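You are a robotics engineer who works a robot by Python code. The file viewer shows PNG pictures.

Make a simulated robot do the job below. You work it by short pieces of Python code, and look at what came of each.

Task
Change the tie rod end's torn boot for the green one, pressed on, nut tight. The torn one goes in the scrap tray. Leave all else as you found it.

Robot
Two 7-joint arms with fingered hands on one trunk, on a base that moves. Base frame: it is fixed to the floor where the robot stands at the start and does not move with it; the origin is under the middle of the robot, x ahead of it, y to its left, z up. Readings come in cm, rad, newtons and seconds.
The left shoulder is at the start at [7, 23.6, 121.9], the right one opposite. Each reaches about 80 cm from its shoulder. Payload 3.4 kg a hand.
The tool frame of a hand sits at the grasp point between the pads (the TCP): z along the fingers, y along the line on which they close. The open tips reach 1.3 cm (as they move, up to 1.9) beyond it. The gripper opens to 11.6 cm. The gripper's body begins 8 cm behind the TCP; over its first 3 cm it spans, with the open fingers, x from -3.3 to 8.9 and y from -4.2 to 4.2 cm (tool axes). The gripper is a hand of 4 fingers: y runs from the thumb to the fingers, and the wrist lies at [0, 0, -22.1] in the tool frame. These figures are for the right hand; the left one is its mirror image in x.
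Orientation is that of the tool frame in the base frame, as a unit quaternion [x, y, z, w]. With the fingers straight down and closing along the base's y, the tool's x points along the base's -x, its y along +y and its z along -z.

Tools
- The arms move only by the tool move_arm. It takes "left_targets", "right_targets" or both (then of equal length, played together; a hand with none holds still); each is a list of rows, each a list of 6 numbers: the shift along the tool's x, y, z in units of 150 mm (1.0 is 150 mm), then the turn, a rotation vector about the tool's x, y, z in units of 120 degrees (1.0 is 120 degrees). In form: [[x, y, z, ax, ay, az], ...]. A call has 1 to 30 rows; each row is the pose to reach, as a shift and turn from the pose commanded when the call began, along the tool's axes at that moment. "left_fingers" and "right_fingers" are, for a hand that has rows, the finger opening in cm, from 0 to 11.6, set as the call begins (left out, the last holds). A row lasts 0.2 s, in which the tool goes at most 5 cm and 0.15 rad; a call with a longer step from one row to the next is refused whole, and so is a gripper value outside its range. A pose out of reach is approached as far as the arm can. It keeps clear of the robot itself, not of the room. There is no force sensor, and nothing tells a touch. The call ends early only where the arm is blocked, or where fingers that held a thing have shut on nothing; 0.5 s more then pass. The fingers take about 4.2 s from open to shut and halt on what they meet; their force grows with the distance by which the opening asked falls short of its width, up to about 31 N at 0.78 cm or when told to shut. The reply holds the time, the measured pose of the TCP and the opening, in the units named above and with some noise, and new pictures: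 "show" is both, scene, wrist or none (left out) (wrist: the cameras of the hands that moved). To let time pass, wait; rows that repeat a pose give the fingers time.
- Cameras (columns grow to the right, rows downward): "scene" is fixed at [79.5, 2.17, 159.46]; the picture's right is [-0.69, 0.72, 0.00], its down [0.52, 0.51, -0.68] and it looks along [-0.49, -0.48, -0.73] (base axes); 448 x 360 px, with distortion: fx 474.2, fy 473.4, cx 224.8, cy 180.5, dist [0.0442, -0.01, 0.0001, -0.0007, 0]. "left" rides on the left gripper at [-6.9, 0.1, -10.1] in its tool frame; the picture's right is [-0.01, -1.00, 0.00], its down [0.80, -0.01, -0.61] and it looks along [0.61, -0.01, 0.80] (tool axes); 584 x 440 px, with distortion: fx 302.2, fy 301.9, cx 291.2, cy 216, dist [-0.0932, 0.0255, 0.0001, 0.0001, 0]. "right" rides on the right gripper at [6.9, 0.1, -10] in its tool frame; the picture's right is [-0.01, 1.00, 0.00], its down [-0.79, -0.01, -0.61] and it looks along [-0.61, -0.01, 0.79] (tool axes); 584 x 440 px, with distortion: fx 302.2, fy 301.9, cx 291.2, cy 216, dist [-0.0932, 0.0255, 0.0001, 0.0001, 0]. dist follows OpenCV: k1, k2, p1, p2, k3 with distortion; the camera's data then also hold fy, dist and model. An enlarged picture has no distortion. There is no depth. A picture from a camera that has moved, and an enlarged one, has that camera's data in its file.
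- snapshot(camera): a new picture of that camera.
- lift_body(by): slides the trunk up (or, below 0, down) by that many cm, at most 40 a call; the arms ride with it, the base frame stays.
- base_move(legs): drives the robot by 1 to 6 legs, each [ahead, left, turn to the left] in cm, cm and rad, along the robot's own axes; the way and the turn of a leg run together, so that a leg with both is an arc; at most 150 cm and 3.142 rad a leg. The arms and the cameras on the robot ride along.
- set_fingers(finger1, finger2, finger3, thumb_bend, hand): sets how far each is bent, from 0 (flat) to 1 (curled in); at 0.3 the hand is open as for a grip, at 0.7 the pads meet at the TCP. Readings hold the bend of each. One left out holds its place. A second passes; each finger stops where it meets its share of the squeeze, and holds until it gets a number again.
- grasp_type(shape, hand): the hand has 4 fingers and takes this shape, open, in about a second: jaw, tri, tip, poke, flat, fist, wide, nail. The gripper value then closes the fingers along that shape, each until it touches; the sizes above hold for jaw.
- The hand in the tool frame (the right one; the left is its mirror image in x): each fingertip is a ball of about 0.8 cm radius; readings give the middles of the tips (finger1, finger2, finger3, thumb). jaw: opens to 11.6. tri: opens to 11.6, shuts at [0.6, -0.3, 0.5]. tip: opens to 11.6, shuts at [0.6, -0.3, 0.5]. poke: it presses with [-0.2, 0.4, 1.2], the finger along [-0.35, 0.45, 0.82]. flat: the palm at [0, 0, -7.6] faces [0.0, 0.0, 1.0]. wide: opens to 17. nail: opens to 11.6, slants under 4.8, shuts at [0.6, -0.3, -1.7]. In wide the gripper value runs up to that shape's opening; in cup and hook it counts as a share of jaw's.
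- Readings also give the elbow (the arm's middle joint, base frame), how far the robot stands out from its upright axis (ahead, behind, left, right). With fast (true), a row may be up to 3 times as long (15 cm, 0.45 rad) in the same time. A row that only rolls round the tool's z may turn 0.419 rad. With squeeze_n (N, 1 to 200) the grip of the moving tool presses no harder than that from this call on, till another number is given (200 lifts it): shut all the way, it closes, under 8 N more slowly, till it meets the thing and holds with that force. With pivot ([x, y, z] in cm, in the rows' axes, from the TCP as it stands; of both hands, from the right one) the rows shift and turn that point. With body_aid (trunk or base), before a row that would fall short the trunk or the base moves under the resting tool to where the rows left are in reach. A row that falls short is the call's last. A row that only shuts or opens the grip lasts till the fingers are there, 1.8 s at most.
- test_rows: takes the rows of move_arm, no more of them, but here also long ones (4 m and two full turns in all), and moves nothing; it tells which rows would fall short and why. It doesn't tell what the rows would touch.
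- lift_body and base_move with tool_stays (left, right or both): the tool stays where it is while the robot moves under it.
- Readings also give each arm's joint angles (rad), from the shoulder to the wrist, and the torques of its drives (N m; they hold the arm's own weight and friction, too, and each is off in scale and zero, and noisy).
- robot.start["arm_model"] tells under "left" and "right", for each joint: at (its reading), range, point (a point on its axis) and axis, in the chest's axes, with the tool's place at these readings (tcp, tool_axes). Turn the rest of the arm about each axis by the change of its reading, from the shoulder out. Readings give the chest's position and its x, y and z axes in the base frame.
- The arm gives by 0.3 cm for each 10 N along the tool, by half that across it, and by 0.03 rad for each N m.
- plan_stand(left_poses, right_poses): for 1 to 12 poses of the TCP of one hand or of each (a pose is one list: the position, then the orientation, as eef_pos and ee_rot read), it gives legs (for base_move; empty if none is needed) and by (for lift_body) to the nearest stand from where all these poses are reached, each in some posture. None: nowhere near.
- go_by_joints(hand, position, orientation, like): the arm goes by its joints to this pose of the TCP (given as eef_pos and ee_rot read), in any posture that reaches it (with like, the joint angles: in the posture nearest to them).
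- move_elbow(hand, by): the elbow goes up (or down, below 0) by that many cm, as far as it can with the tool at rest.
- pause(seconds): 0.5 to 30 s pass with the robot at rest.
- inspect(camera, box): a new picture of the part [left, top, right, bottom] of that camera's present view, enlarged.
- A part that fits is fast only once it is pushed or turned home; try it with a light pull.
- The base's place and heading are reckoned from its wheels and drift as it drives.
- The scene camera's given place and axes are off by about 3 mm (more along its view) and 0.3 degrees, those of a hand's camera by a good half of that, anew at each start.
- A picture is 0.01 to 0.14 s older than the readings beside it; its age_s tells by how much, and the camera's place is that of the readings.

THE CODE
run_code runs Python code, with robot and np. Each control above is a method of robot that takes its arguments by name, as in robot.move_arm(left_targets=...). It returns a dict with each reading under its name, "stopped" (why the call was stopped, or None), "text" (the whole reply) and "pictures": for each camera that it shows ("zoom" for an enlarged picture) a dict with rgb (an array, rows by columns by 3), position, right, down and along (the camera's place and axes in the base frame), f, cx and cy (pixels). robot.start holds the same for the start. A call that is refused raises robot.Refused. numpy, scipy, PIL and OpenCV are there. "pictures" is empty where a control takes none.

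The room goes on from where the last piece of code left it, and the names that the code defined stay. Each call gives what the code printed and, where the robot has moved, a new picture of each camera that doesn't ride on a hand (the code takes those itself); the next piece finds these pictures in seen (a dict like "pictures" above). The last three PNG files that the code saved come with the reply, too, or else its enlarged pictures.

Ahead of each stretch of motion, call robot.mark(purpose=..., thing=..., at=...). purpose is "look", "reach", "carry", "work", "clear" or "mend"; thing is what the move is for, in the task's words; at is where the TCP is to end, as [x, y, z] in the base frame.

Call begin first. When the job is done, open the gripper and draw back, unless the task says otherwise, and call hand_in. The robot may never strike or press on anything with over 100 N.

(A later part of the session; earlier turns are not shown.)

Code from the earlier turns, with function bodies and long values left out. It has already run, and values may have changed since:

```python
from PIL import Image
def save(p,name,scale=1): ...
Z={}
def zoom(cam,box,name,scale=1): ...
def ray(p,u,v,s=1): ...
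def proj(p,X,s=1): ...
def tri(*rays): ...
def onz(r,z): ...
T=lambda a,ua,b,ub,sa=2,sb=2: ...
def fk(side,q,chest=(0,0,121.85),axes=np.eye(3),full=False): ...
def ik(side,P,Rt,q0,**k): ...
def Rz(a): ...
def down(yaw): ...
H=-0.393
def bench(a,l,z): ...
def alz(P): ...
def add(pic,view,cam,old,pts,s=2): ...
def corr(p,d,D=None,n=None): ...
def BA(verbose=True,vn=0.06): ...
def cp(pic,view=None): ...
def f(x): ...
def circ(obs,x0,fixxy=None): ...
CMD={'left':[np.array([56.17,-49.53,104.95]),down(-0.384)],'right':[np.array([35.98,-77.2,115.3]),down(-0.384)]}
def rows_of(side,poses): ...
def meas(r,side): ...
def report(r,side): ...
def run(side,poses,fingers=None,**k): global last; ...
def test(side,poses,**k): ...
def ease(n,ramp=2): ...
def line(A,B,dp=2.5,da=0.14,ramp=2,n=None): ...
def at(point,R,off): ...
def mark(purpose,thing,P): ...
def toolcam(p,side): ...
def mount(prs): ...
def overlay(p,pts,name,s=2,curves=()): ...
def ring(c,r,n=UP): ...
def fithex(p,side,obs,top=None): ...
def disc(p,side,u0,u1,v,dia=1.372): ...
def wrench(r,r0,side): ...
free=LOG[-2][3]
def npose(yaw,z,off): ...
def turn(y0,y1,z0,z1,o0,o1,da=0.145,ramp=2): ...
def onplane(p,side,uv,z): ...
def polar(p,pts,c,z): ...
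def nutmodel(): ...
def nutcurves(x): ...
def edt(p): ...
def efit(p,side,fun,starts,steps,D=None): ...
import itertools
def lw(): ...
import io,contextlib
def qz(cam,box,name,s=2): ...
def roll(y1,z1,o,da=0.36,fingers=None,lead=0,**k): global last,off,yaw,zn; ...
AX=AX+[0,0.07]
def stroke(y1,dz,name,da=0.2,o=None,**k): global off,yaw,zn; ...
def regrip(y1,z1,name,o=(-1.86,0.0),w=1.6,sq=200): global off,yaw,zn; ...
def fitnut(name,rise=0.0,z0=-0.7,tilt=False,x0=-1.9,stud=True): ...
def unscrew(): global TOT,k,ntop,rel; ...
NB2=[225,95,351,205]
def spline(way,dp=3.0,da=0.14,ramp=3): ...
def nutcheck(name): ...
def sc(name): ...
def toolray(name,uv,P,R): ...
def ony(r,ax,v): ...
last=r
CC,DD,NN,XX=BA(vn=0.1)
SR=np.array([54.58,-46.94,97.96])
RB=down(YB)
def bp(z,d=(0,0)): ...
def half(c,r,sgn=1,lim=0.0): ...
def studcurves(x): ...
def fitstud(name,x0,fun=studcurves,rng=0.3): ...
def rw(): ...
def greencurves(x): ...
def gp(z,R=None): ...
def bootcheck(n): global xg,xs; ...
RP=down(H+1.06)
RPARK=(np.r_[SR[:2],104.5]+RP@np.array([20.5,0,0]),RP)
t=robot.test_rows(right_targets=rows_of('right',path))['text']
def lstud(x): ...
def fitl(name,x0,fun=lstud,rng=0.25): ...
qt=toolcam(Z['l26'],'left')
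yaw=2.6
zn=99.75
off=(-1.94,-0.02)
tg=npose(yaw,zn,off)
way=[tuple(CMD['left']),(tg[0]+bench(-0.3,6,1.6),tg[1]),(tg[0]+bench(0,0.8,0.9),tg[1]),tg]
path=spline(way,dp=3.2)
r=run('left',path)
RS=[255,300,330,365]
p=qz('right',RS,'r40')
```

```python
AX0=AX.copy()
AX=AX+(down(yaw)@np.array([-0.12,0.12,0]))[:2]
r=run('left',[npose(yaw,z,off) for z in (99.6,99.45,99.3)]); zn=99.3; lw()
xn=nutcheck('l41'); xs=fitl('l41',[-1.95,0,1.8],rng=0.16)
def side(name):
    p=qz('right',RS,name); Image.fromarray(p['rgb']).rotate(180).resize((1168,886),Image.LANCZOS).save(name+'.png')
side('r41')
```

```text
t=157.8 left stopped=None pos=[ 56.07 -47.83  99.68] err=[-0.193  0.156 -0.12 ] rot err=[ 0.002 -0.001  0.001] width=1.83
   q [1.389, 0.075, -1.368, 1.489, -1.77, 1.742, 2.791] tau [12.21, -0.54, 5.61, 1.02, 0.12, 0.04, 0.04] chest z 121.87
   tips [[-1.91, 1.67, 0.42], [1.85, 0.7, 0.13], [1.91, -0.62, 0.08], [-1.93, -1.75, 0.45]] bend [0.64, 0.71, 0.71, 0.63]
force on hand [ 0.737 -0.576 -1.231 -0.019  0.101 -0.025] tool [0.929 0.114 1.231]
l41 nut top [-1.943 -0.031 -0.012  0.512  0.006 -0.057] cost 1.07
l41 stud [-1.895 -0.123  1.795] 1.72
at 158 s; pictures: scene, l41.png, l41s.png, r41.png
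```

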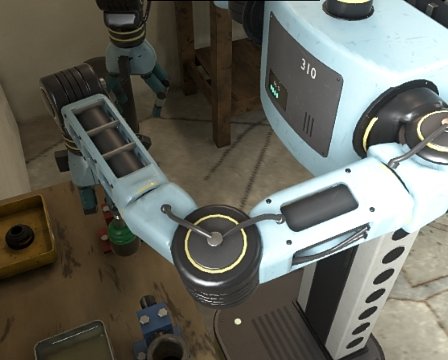

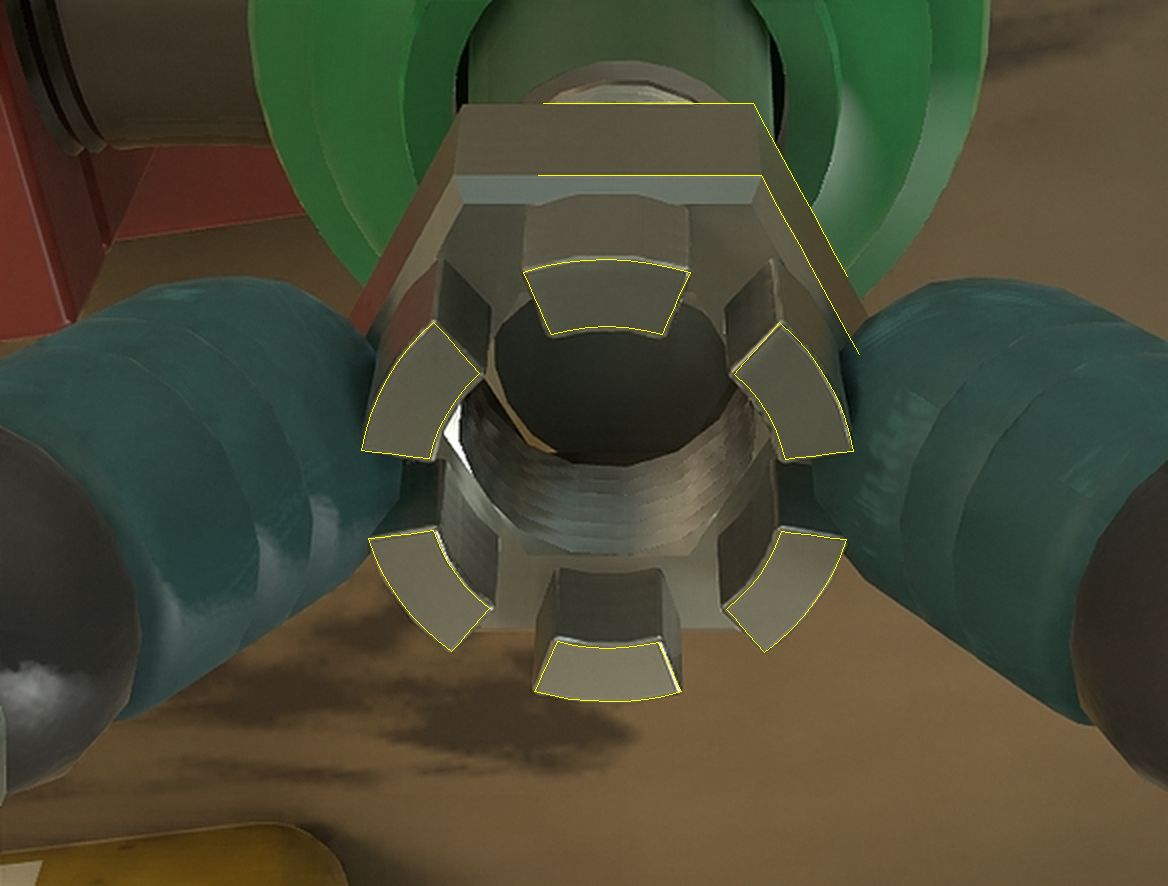

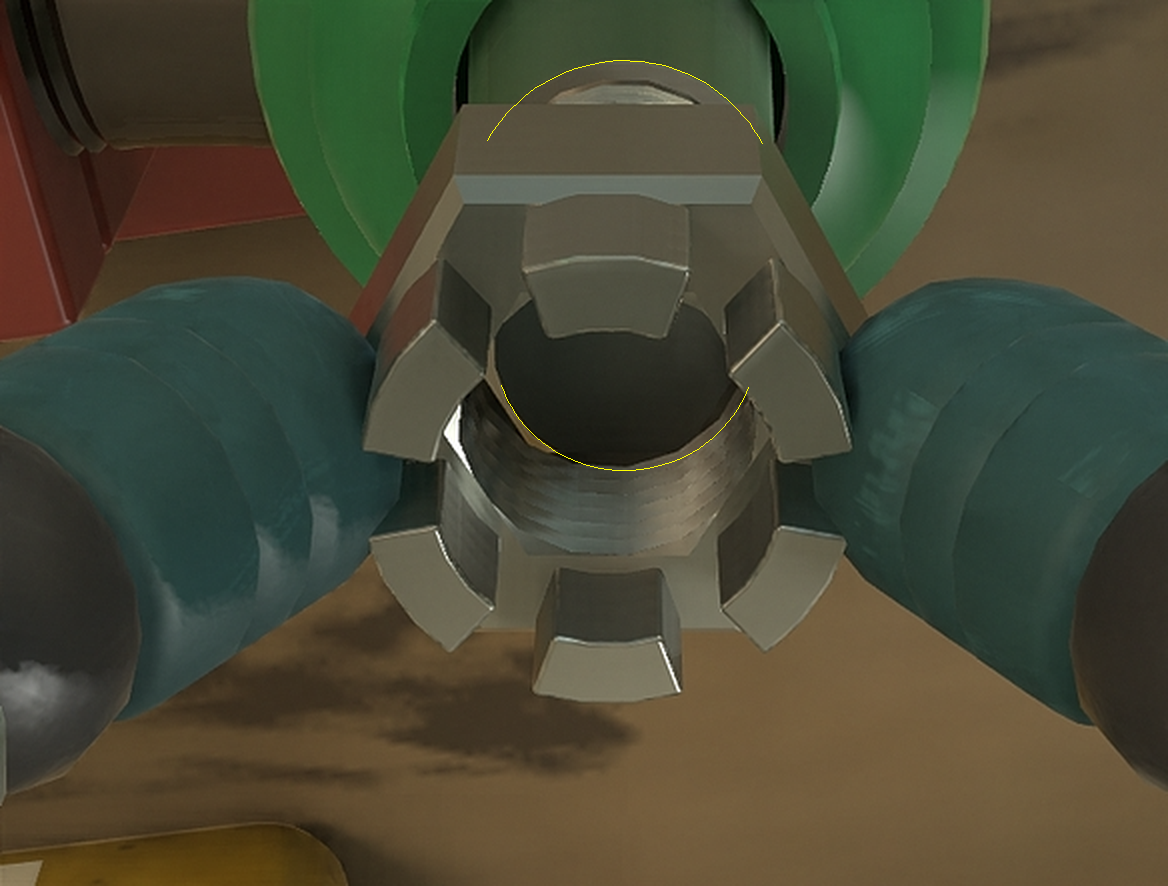

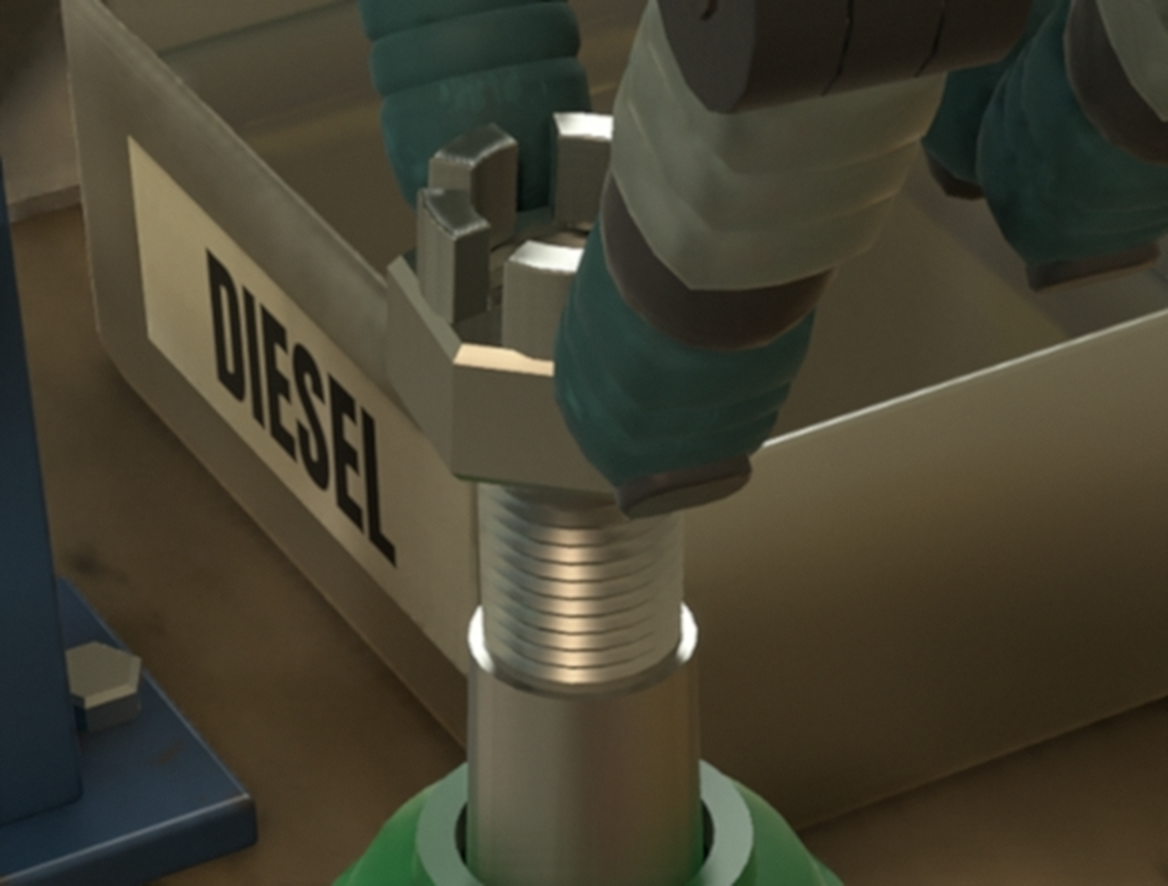

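```python
qz('left',NB2,'l41b'); xs=fitl('l41b',[-1.95,0,1.8],rng=0.16)
d=xs[:2]-np.array([-2.01,-0.04]); print(d); assert np.abs(d).max()<0.2
AX=AX+(down(yaw)@np.r_[d,0])[:2]; print(AX,AX0)
r=run('left',[npose(yaw,z,off) for z in (99.3,99.25,99.1,98.9,98.7)]); zn=98.7
def lw():
    w=wrench(last,free,'left'); print('force on hand',w,'tool',CMD['left'][1].T@w[:3])
lw()
qz('left',NB2,'l42'); fitnut('l42',1.35,z0=0,tilt=True); side('r42')
```

```text
l41b stud [-1.895 -0.123  1.795] 1.68
[ 0.115 -0.083]
[ 54.752 -46.958] [ 54.776 -46.928]
t=159.3 left stopped=None pos=[ 56.01 -48.04  99.16] err=[-0.394 -0.065 -0.04 ] rot err=[ 0.002 -0.001  0.001] width=1.83
   q [1.381, 0.077, -1.377, 1.487, -1.778, 1.73, 2.787] tau [12.29, -0.8, 5.29, 0.79, 0.16, -0.03, -0.03] chest z 121.87
   tips [[-1.91, 1.67, 0.42], [1.85, 0.7, 0.13], [1.91, -0.62, 0.08], [-1.93, -1.75, 0.45]] bend [0.64, 0.71, 0.71, 0.63]
force on hand [ 0.695 -0.147 -0.522 -0.05   0.061  0.043] tool [ 0.671 -0.232  0.522]
l42 nut top [-1.954 -0.028 -0.027  0.516  0.007 -0.036] cost 1.22
   stud top z [1.153] nut rise 1.396 expected 1.35 cost 1.8
at 159 s; pictures: scene, l41bs.png, l42.png, r42.png
```

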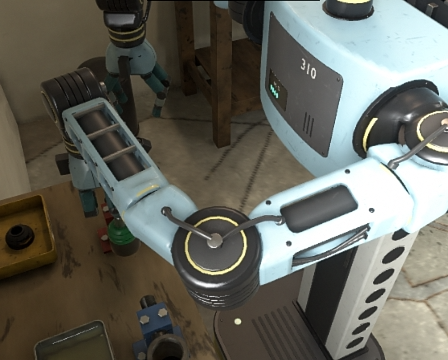

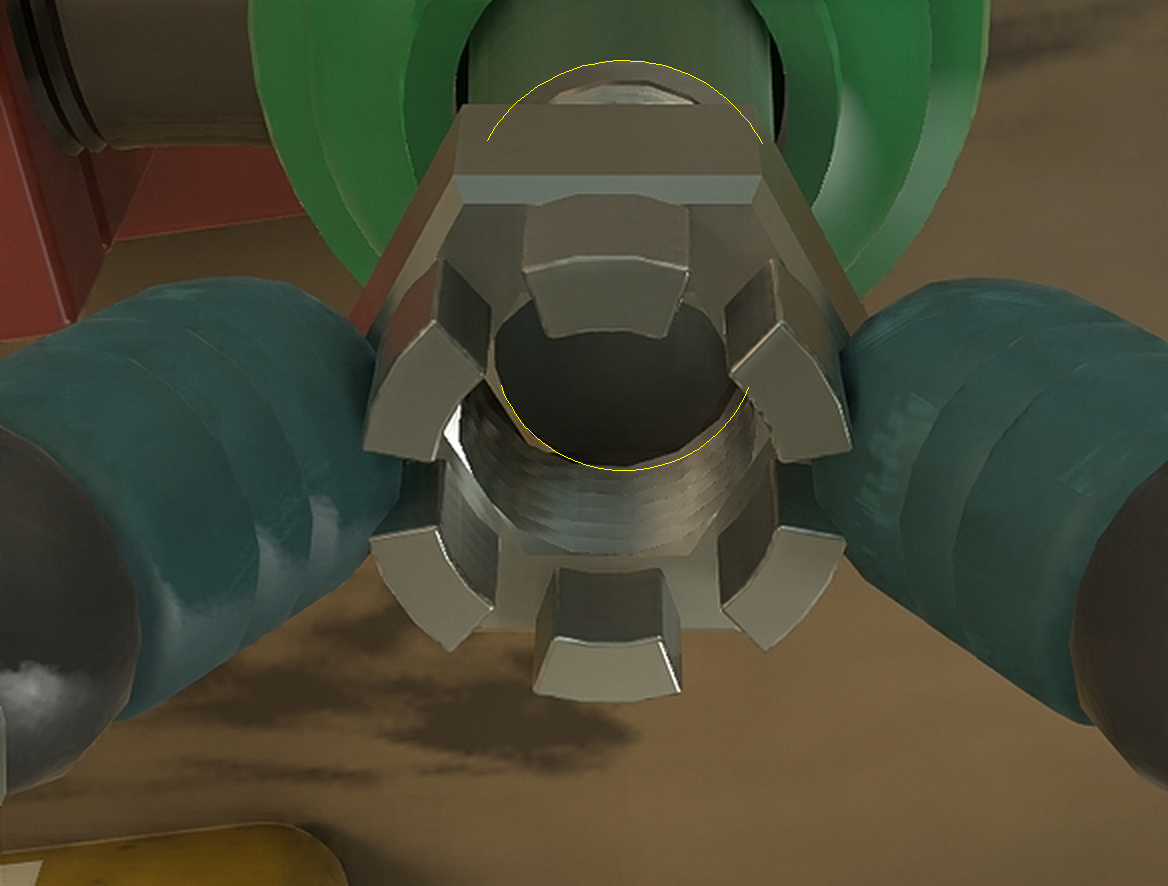

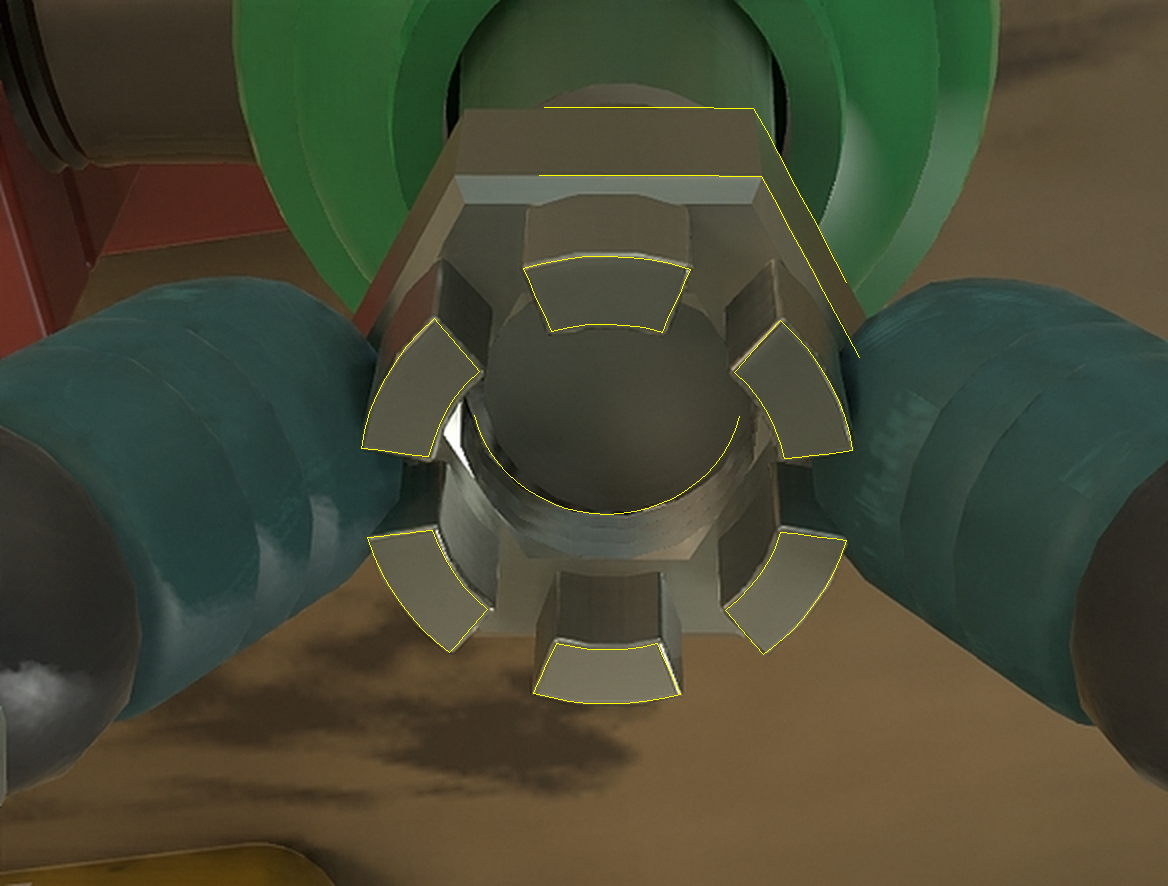

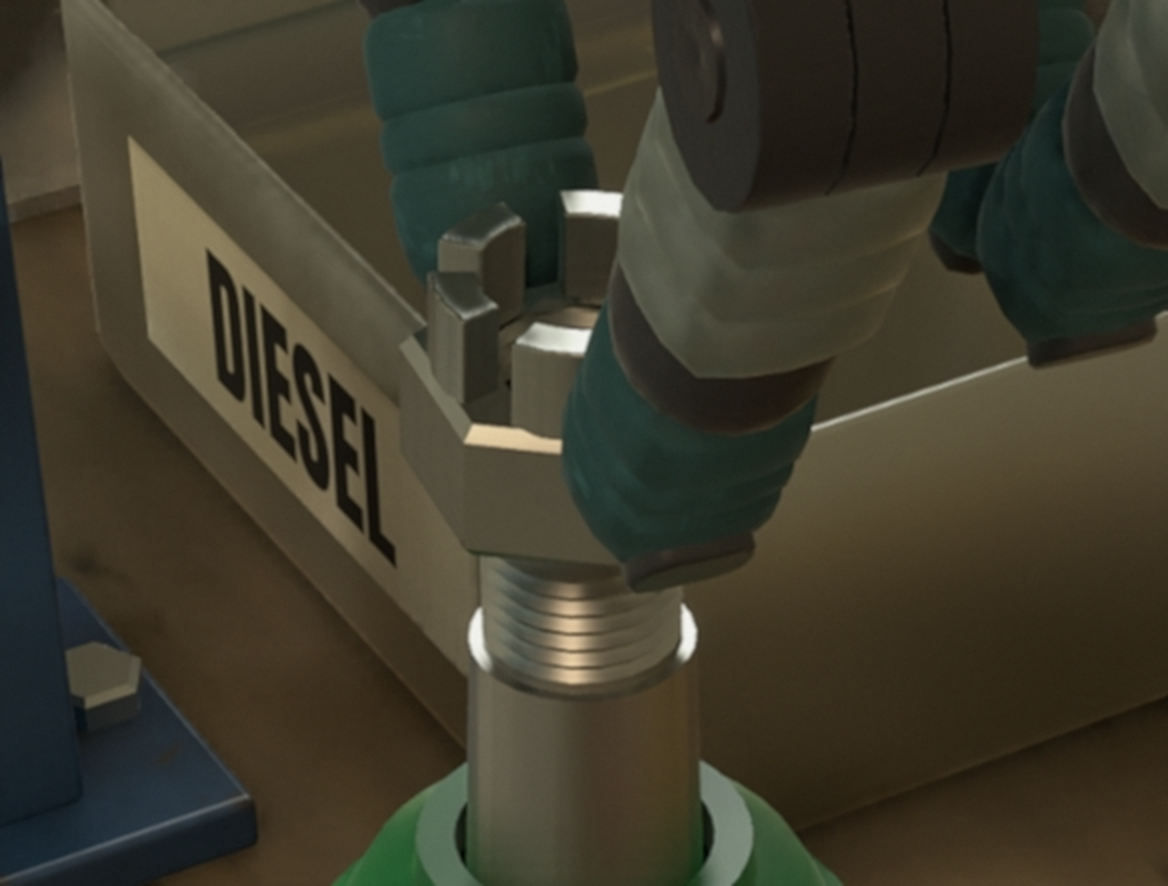

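```python
r=run('left',[npose(yaw,z,off) for z in (98.5,98.3,98.1,97.92)]); zn=97.92; lw()
qz('left',NB2,'l43'); fitnut('l43',0.72,z0=-0.1,tilt=True); side('r43')
```

```text
t=160.3 left stopped=None pos=[ 56.09 -47.9   98.5 ] err=[-0.314  0.075  0.08 ] rot err=[ 0.002  0.001 -0.003] width=1.84
   q [1.372, 0.077, -1.386, 1.487, -1.787, 1.721, 2.786] tau [11.14, -1.45, 4.94, 1.48, 0.22, -0.46, 0.04] chest z 121.87
   tips [[-1.91, 1.67, 0.42], [1.85, 0.7, 0.13], [1.91, -0.62, 0.08], [-1.93, -1.75, 0.45]] bend [0.64, 0.71, 0.71, 0.63]
force on hand [ 2.048  1.508  1.702 -0.009  0.187 -0.02 ] tool [ 0.978 -2.348 -1.702]
l43 nut top [-1.951 -0.063  0.038  0.524 -0.011 -0.003] cost 1.1
   stud top z [0.588] nut rise 0.766 expected 0.72 cost 0.52
at 160 s; pictures: scene, l43.png, r43.png
```

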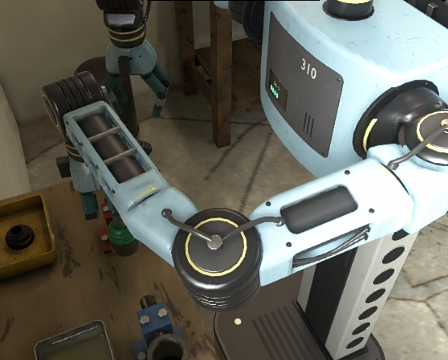

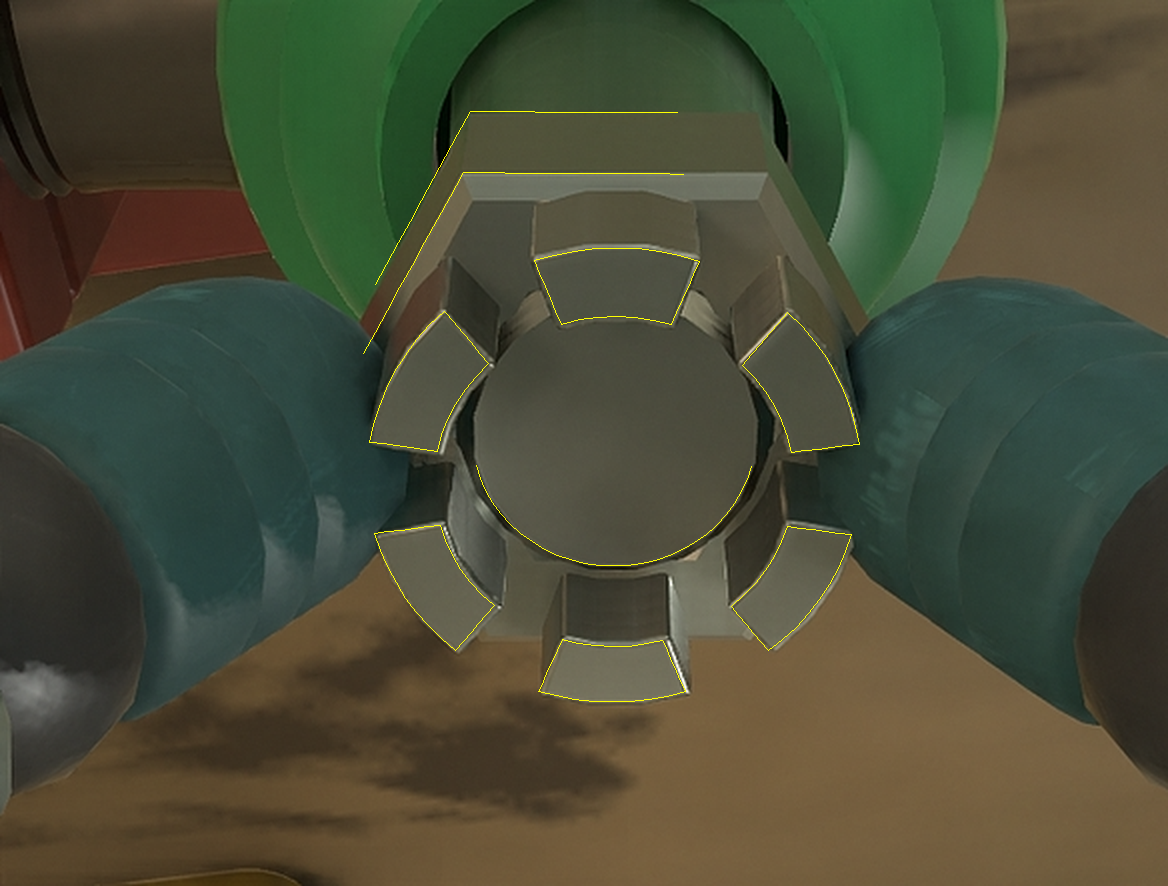

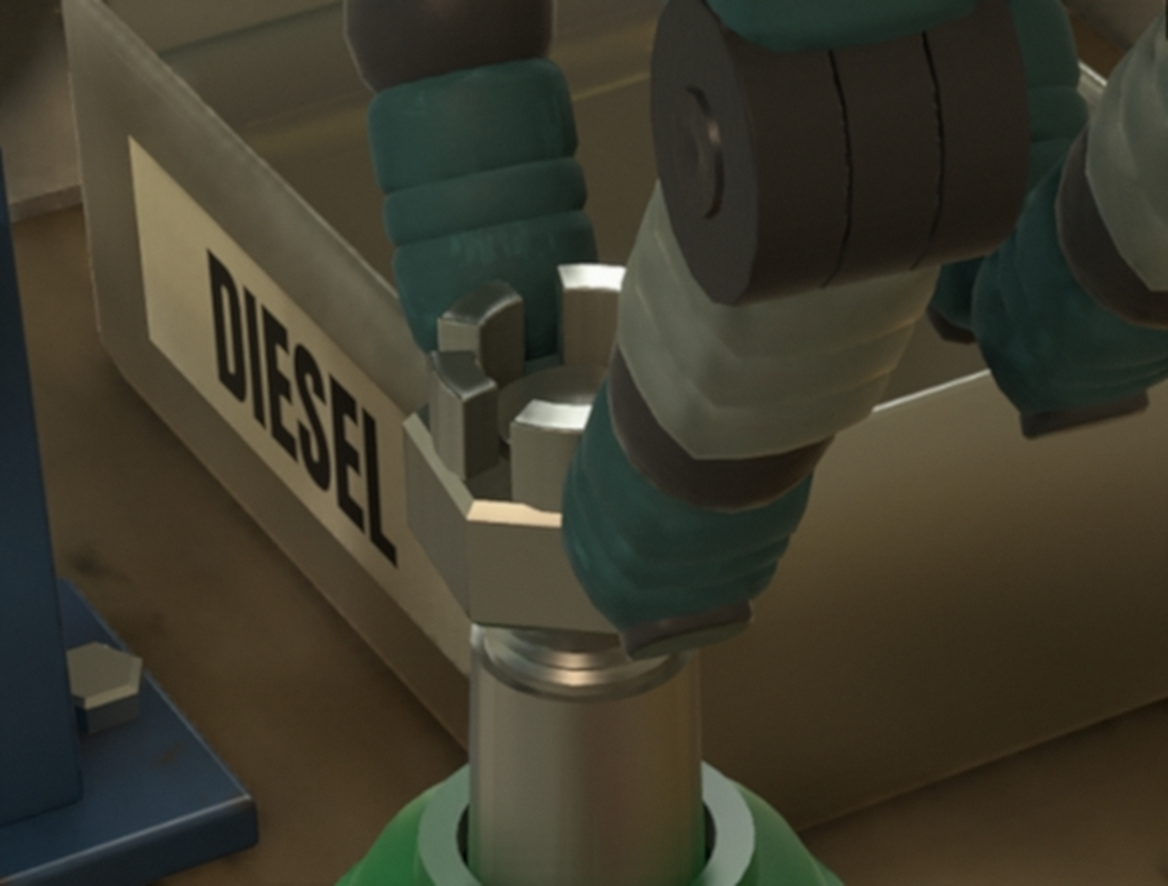

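```python
AX=(AX+AX0)/2
stroke(-2.66,-0.2,'l44',da=0.22,o=(-1.92,-0.03)); fitnut('l44',0.63,z0=-0.1); side('r44')
```

```text
t=166.1 left stopped=None pos=[ 56.08 -46.1   98.4 ] err=[-0.4  -0.02  0.18] rot err=[-0.001  0.004 -0.003] width=1.83
   q [1.518, 0.166, -1.553, 1.576, -1.62, 1.576, -2.438] tau [10.81, -1.29, 4.48, 0.31, 0.28, -0.1, -0.05] chest z 121.88
   tips [[-1.91, 1.67, 0.42], [1.88, 0.67, 0.03], [1.91, -0.62, 0.08], [-1.87, -1.75, 0.38]] bend [0.64, 0.72, 0.71, 0.63]
force on hand [ 0.77   0.308  2.716 -0.1   -0.048  0.056] tool [ 0.825  0.084 -2.716]
l44 nut top [-1.937  0.018 -0.1    0.504] cost 0.96
   stud top z [0.318] nut rise 0.634 expected 0.63 cost 0.65
at 166 s; pictures: scene, l44.png, r44.png
```

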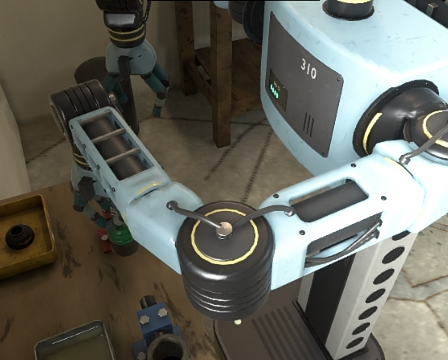

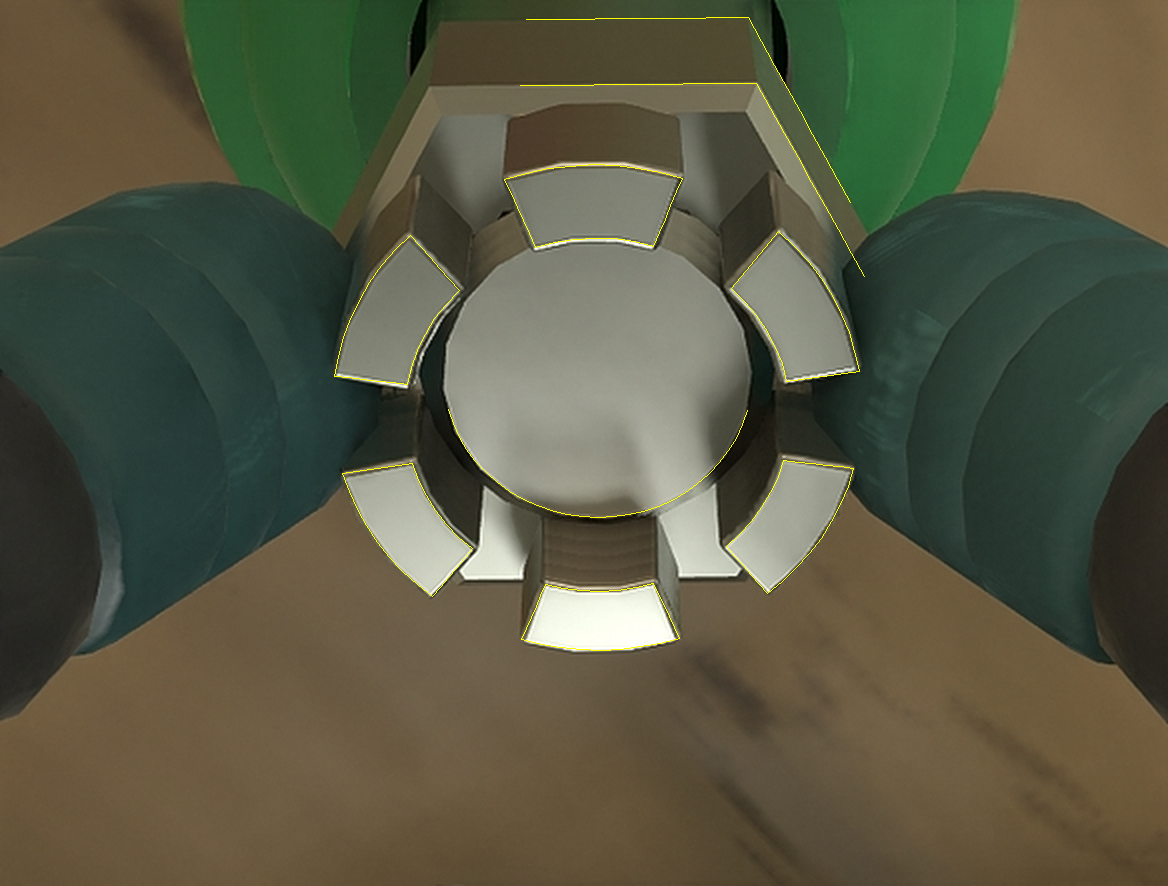

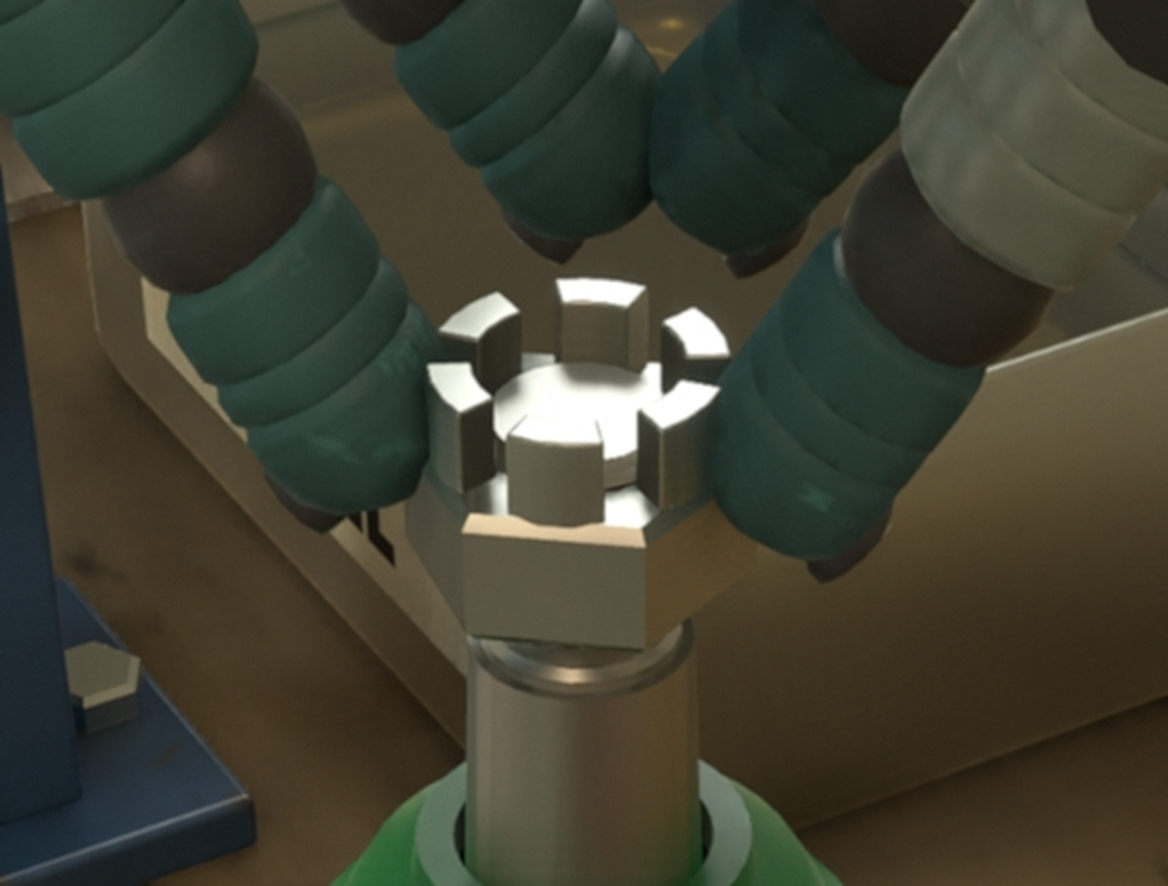

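```python
REM=31.42-5.28; rel=0.504; k=45
def screw():
    global REM,rel,k
    y1=yaw-(rel-0.53)+5*np.pi/3
    assert y1<2.75
    with contextlib.redirect_stdout(io.StringIO()): regrip(y1,96.6+REM*0.0242,f'l{k}',o=(-1.88,0))
    x,_=fitnut(f'l{k}',REM*0.0242); assert abs(x[0]+1.9)<0.25 and abs(x[3]-0.52)<0.2
    stroke(-2.68,-0.13,f'l{k+1}',da=0.25,o=((x[0]-1.88)/2,x[1]*0.6))
    x2,rs=fitnut(f'l{k+1}',(REM-(y1+2.68))*0.0242); REM-=y1+2.68+(x2[3]-x[3]); rel=x2[3]; k+=2
    print('rad left',REM)
    return abs(rs-REM*0.0242)<0.05
ok=screw()
if ok: ok=screw()
print(ok); side('r48')
```

```text
l45 nut top [-1.972 -0.002 -0.991  0.53 ] cost 1.1
   stud top z [-0.56] nut rise 0.647 expected 0.633 cost 0.45
t=178.0 left stopped=None pos=[ 56.25 -46.05  97.39] err=[-0.239  0.036 -0.213] rot err=[ 0.004 -0.001 -0.002] width=1.9
   q [1.511, 0.164, -1.578, 1.573, -1.63, 1.557, -2.459] tau [12.89, 0.64, 5.93, 0.02, -0.03, 0.57, -0.08] chest z 122.02
   tips [[-1.88, 1.75, 0.45], [1.85, 0.62, 0.1], [1.95, -0.63, 0.12], [-1.96, -1.8, 0.36]] bend [0.64, 0.72, 0.72, 0.62]
force on hand [-1.448 -2.658 -3.306 -0.036 -0.087  0.084] tool [-2.48   1.735  3.306]
l46 nut top [-1.996 -0.019 -0.867  0.5  ] cost 0.98
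   stud top z [-0.571] nut rise 0.513 expected 0.505 cost 1.11
rad left 20.888635117545256
l47 nut top [-2.002  0.01  -0.925  0.532] cost 1.03
   stud top z [-0.626] nut rise 0.514 expected 0.506 cost 1.2
t=190.0 left stopped=None pos=[ 56.17 -45.98  97.33] err=[-0.329  0.093 -0.146] rot err=[0.005 0.003 0.001] width=1.7
   q [1.513, 0.164, -1.58, 1.571, -1.627, 1.553, -2.457] tau [11.81, -1.55, 5.17, 0.45, 0.46, -0.04, -0.03] chest z 122.0
   tips [[-1.89, 1.79, 0.45], [1.88, 1.09, 0.32], [1.92, -1.04, 0.29], [-1.92, -1.89, 0.49]] bend [0.63, 0.69, 0.69, 0.64]
force on hand [ 1.388 -0.099  0.042 -0.112 -0.063  0.034] tool [ 1.199  0.707 -0.042]
l48 nut top [-2.068  0.031 -0.855  0.424] cost 0.92
   stud top z [-0.683] nut rise 0.387 expected 0.378 cost 0.36
rad left 15.730444144853378
True
at 190 s; pictures: scene, l47.png, l48.png, r48.png
```

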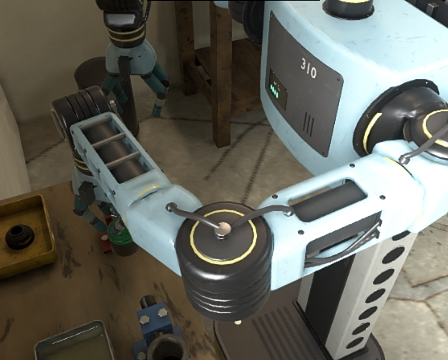

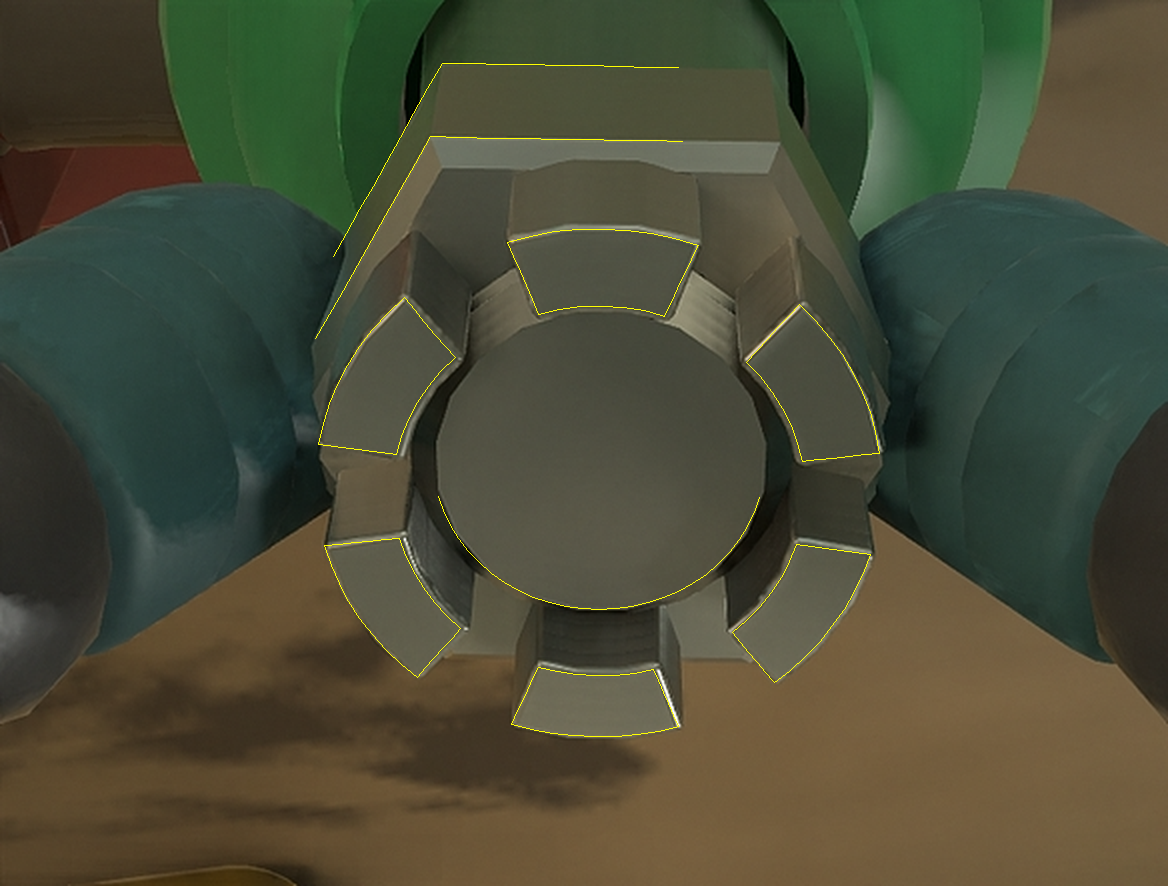

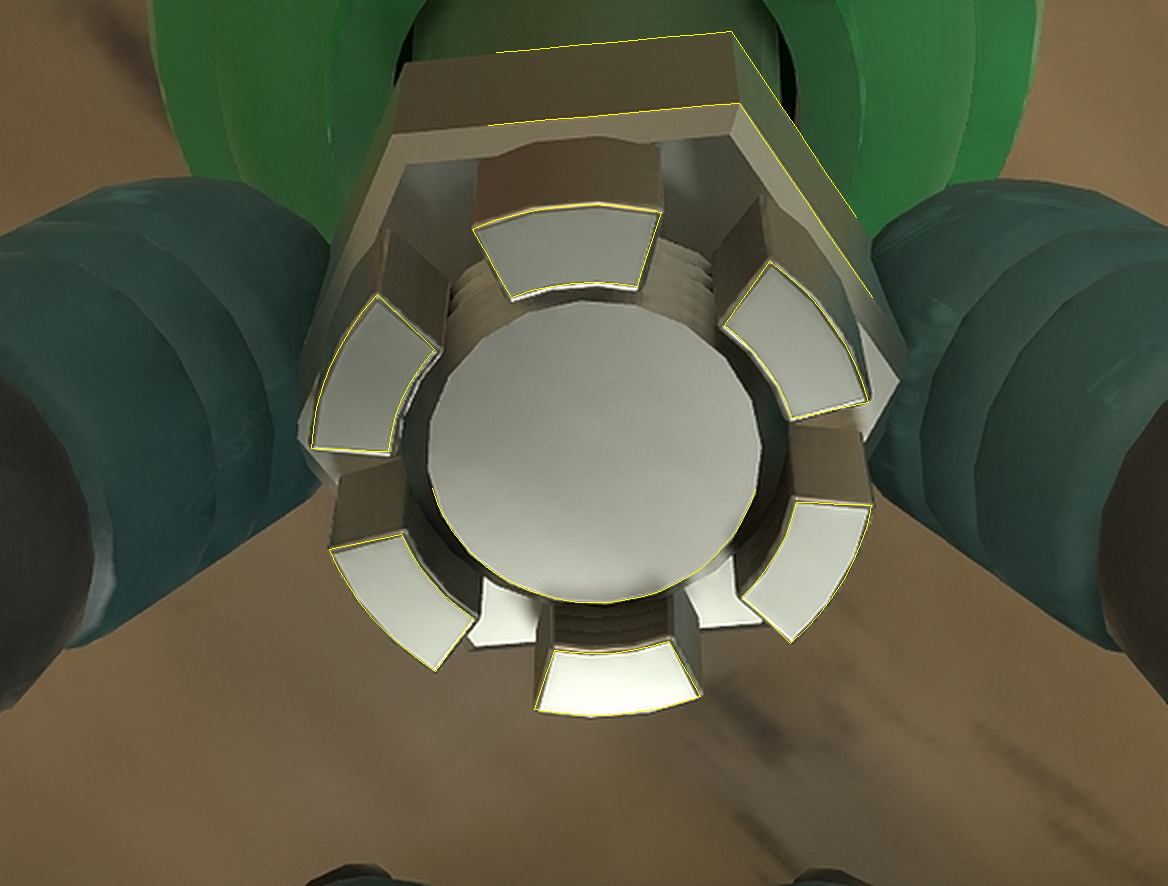

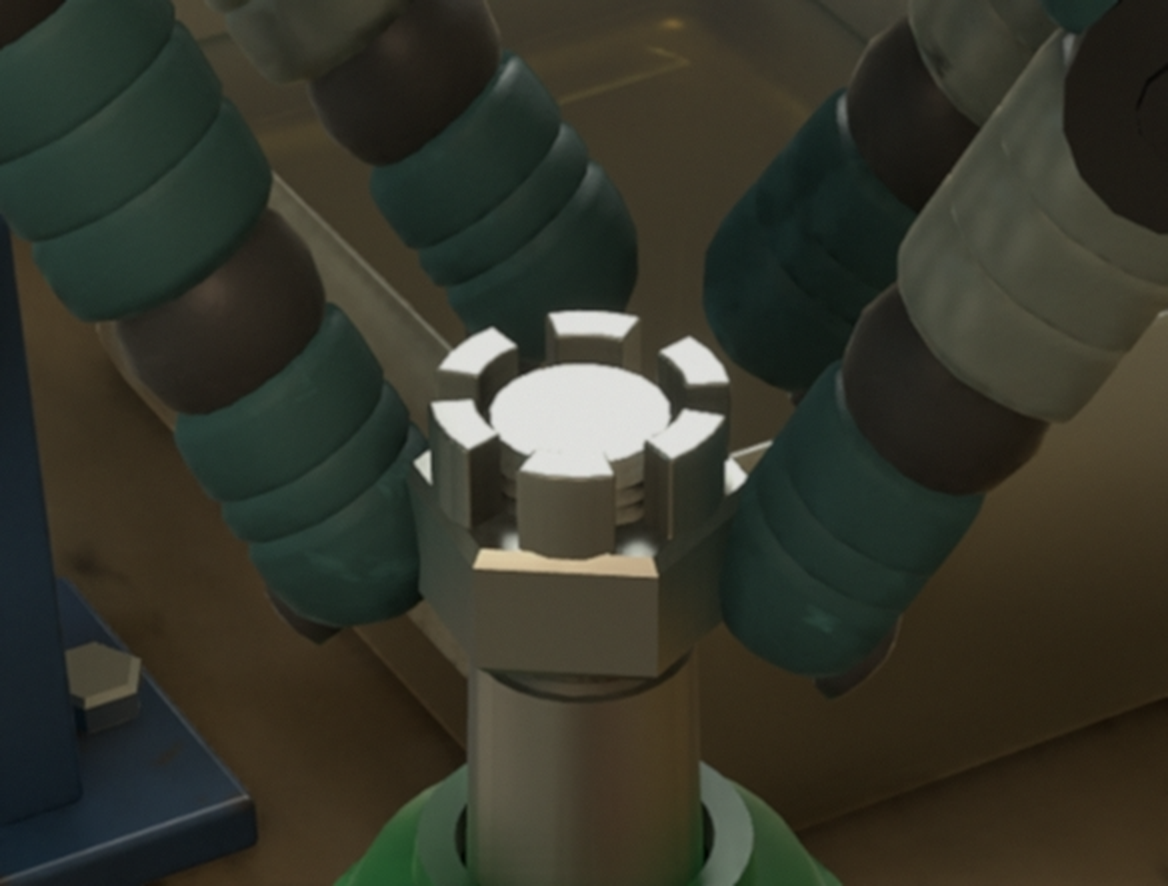

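```python
def screw():
    global REM,rel,k
    y1=yaw-(rel-0.53)+5*np.pi/3
    assert y1<2.75
    with contextlib.redirect_stdout(io.StringIO()): regrip(y1,96.78+REM*0.0242,f'l{k}',o=(-1.81,0),w=1.5)
    x,_=fitnut(f'l{k}',REM*0.0242); assert abs(x[0]+1.9)<0.25 and abs(x[3]-0.52)<0.2
    stroke(-2.68,-0.15,f'l{k+1}',da=0.25,o=(-1.84,x[1]*0.6))
    x2,rs=fitnut(f'l{k+1}',(REM-(y1+2.68))*0.0242); REM-=y1+2.68+(x2[3]-x[3]); rel=x2[3]; k+=2
    print('rad left',REM)
    return abs(rs-REM*0.0242)<0.05
ok=screw()
if ok: ok=screw()
print(ok); side('r52')
```

```text
l49 nut top [-1.883  0.028 -0.665  0.522] cost 1.08
   stud top z [-0.487] nut rise 0.394 expected 0.381 cost 0.41
t=202.5 left stopped=None pos=[ 56.1  -46.11  97.42] err=[-0.304 -0.002 -0.091] rot err=[ 0.    -0.002  0.003] width=1.97
   q [1.517, 0.164, -1.581, 1.581, -1.628, 1.552, -2.447] tau [12.36, -1.09, 5.46, 0.43, 0.28, 0.39, -0.11] chest z 121.98
   tips [[-1.93, 1.65, 0.43], [1.9, 0.51, 0.01], [1.86, -0.63, -0.02], [-1.81, -1.67, 0.31]] bend [0.64, 0.72, 0.72, 0.63]
force on hand [ 0.506 -1.741 -1.839 -0.126 -0.001  0.117] tool [-0.323  1.784  1.839]
l50 nut top [-1.858  0.043 -0.661  0.524] cost 1.05
   stud top z [-0.615] nut rise 0.262 expected 0.251 cost 1.02
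rad left 10.386093317073056
l51 nut top [-1.896  0.012 -0.669  0.529] cost 1.13
   stud top z [-0.624] nut rise 0.26 expected 0.251 cost 0.8
t=214.6 left stopped=None pos=[ 56.08 -46.11  97.22] err=[-0.328  0.007 -0.161] rot err=[ 0.     0.    -0.002] width=1.85
   q [1.515, 0.164, -1.585, 1.576, -1.627, 1.546, -2.454] tau [10.98, -1.31, 4.71, 0.76, 0.62, 0.44, -0.03] chest z 122.01
   tips [[-1.93, 1.74, 0.39], [1.91, 0.5, 0.0], [1.88, -0.64, -0.06], [-1.93, -1.67, 0.42]] bend [0.64, 0.72, 0.72, 0.63]
force on hand [ 1.893 -2.33   0.462 -0.117 -0.015  0.037] tool [ 0.657  2.929 -0.462]
l52 nut top [-1.91   0.031 -0.666  0.49 ] cost 1.0
   stud top z [-0.743] nut rise 0.139 expected 0.124 cost 1.01
rad left 5.183032868327026
True
at 215 s; pictures: scene, l51.png, l52.png, r52.png
```

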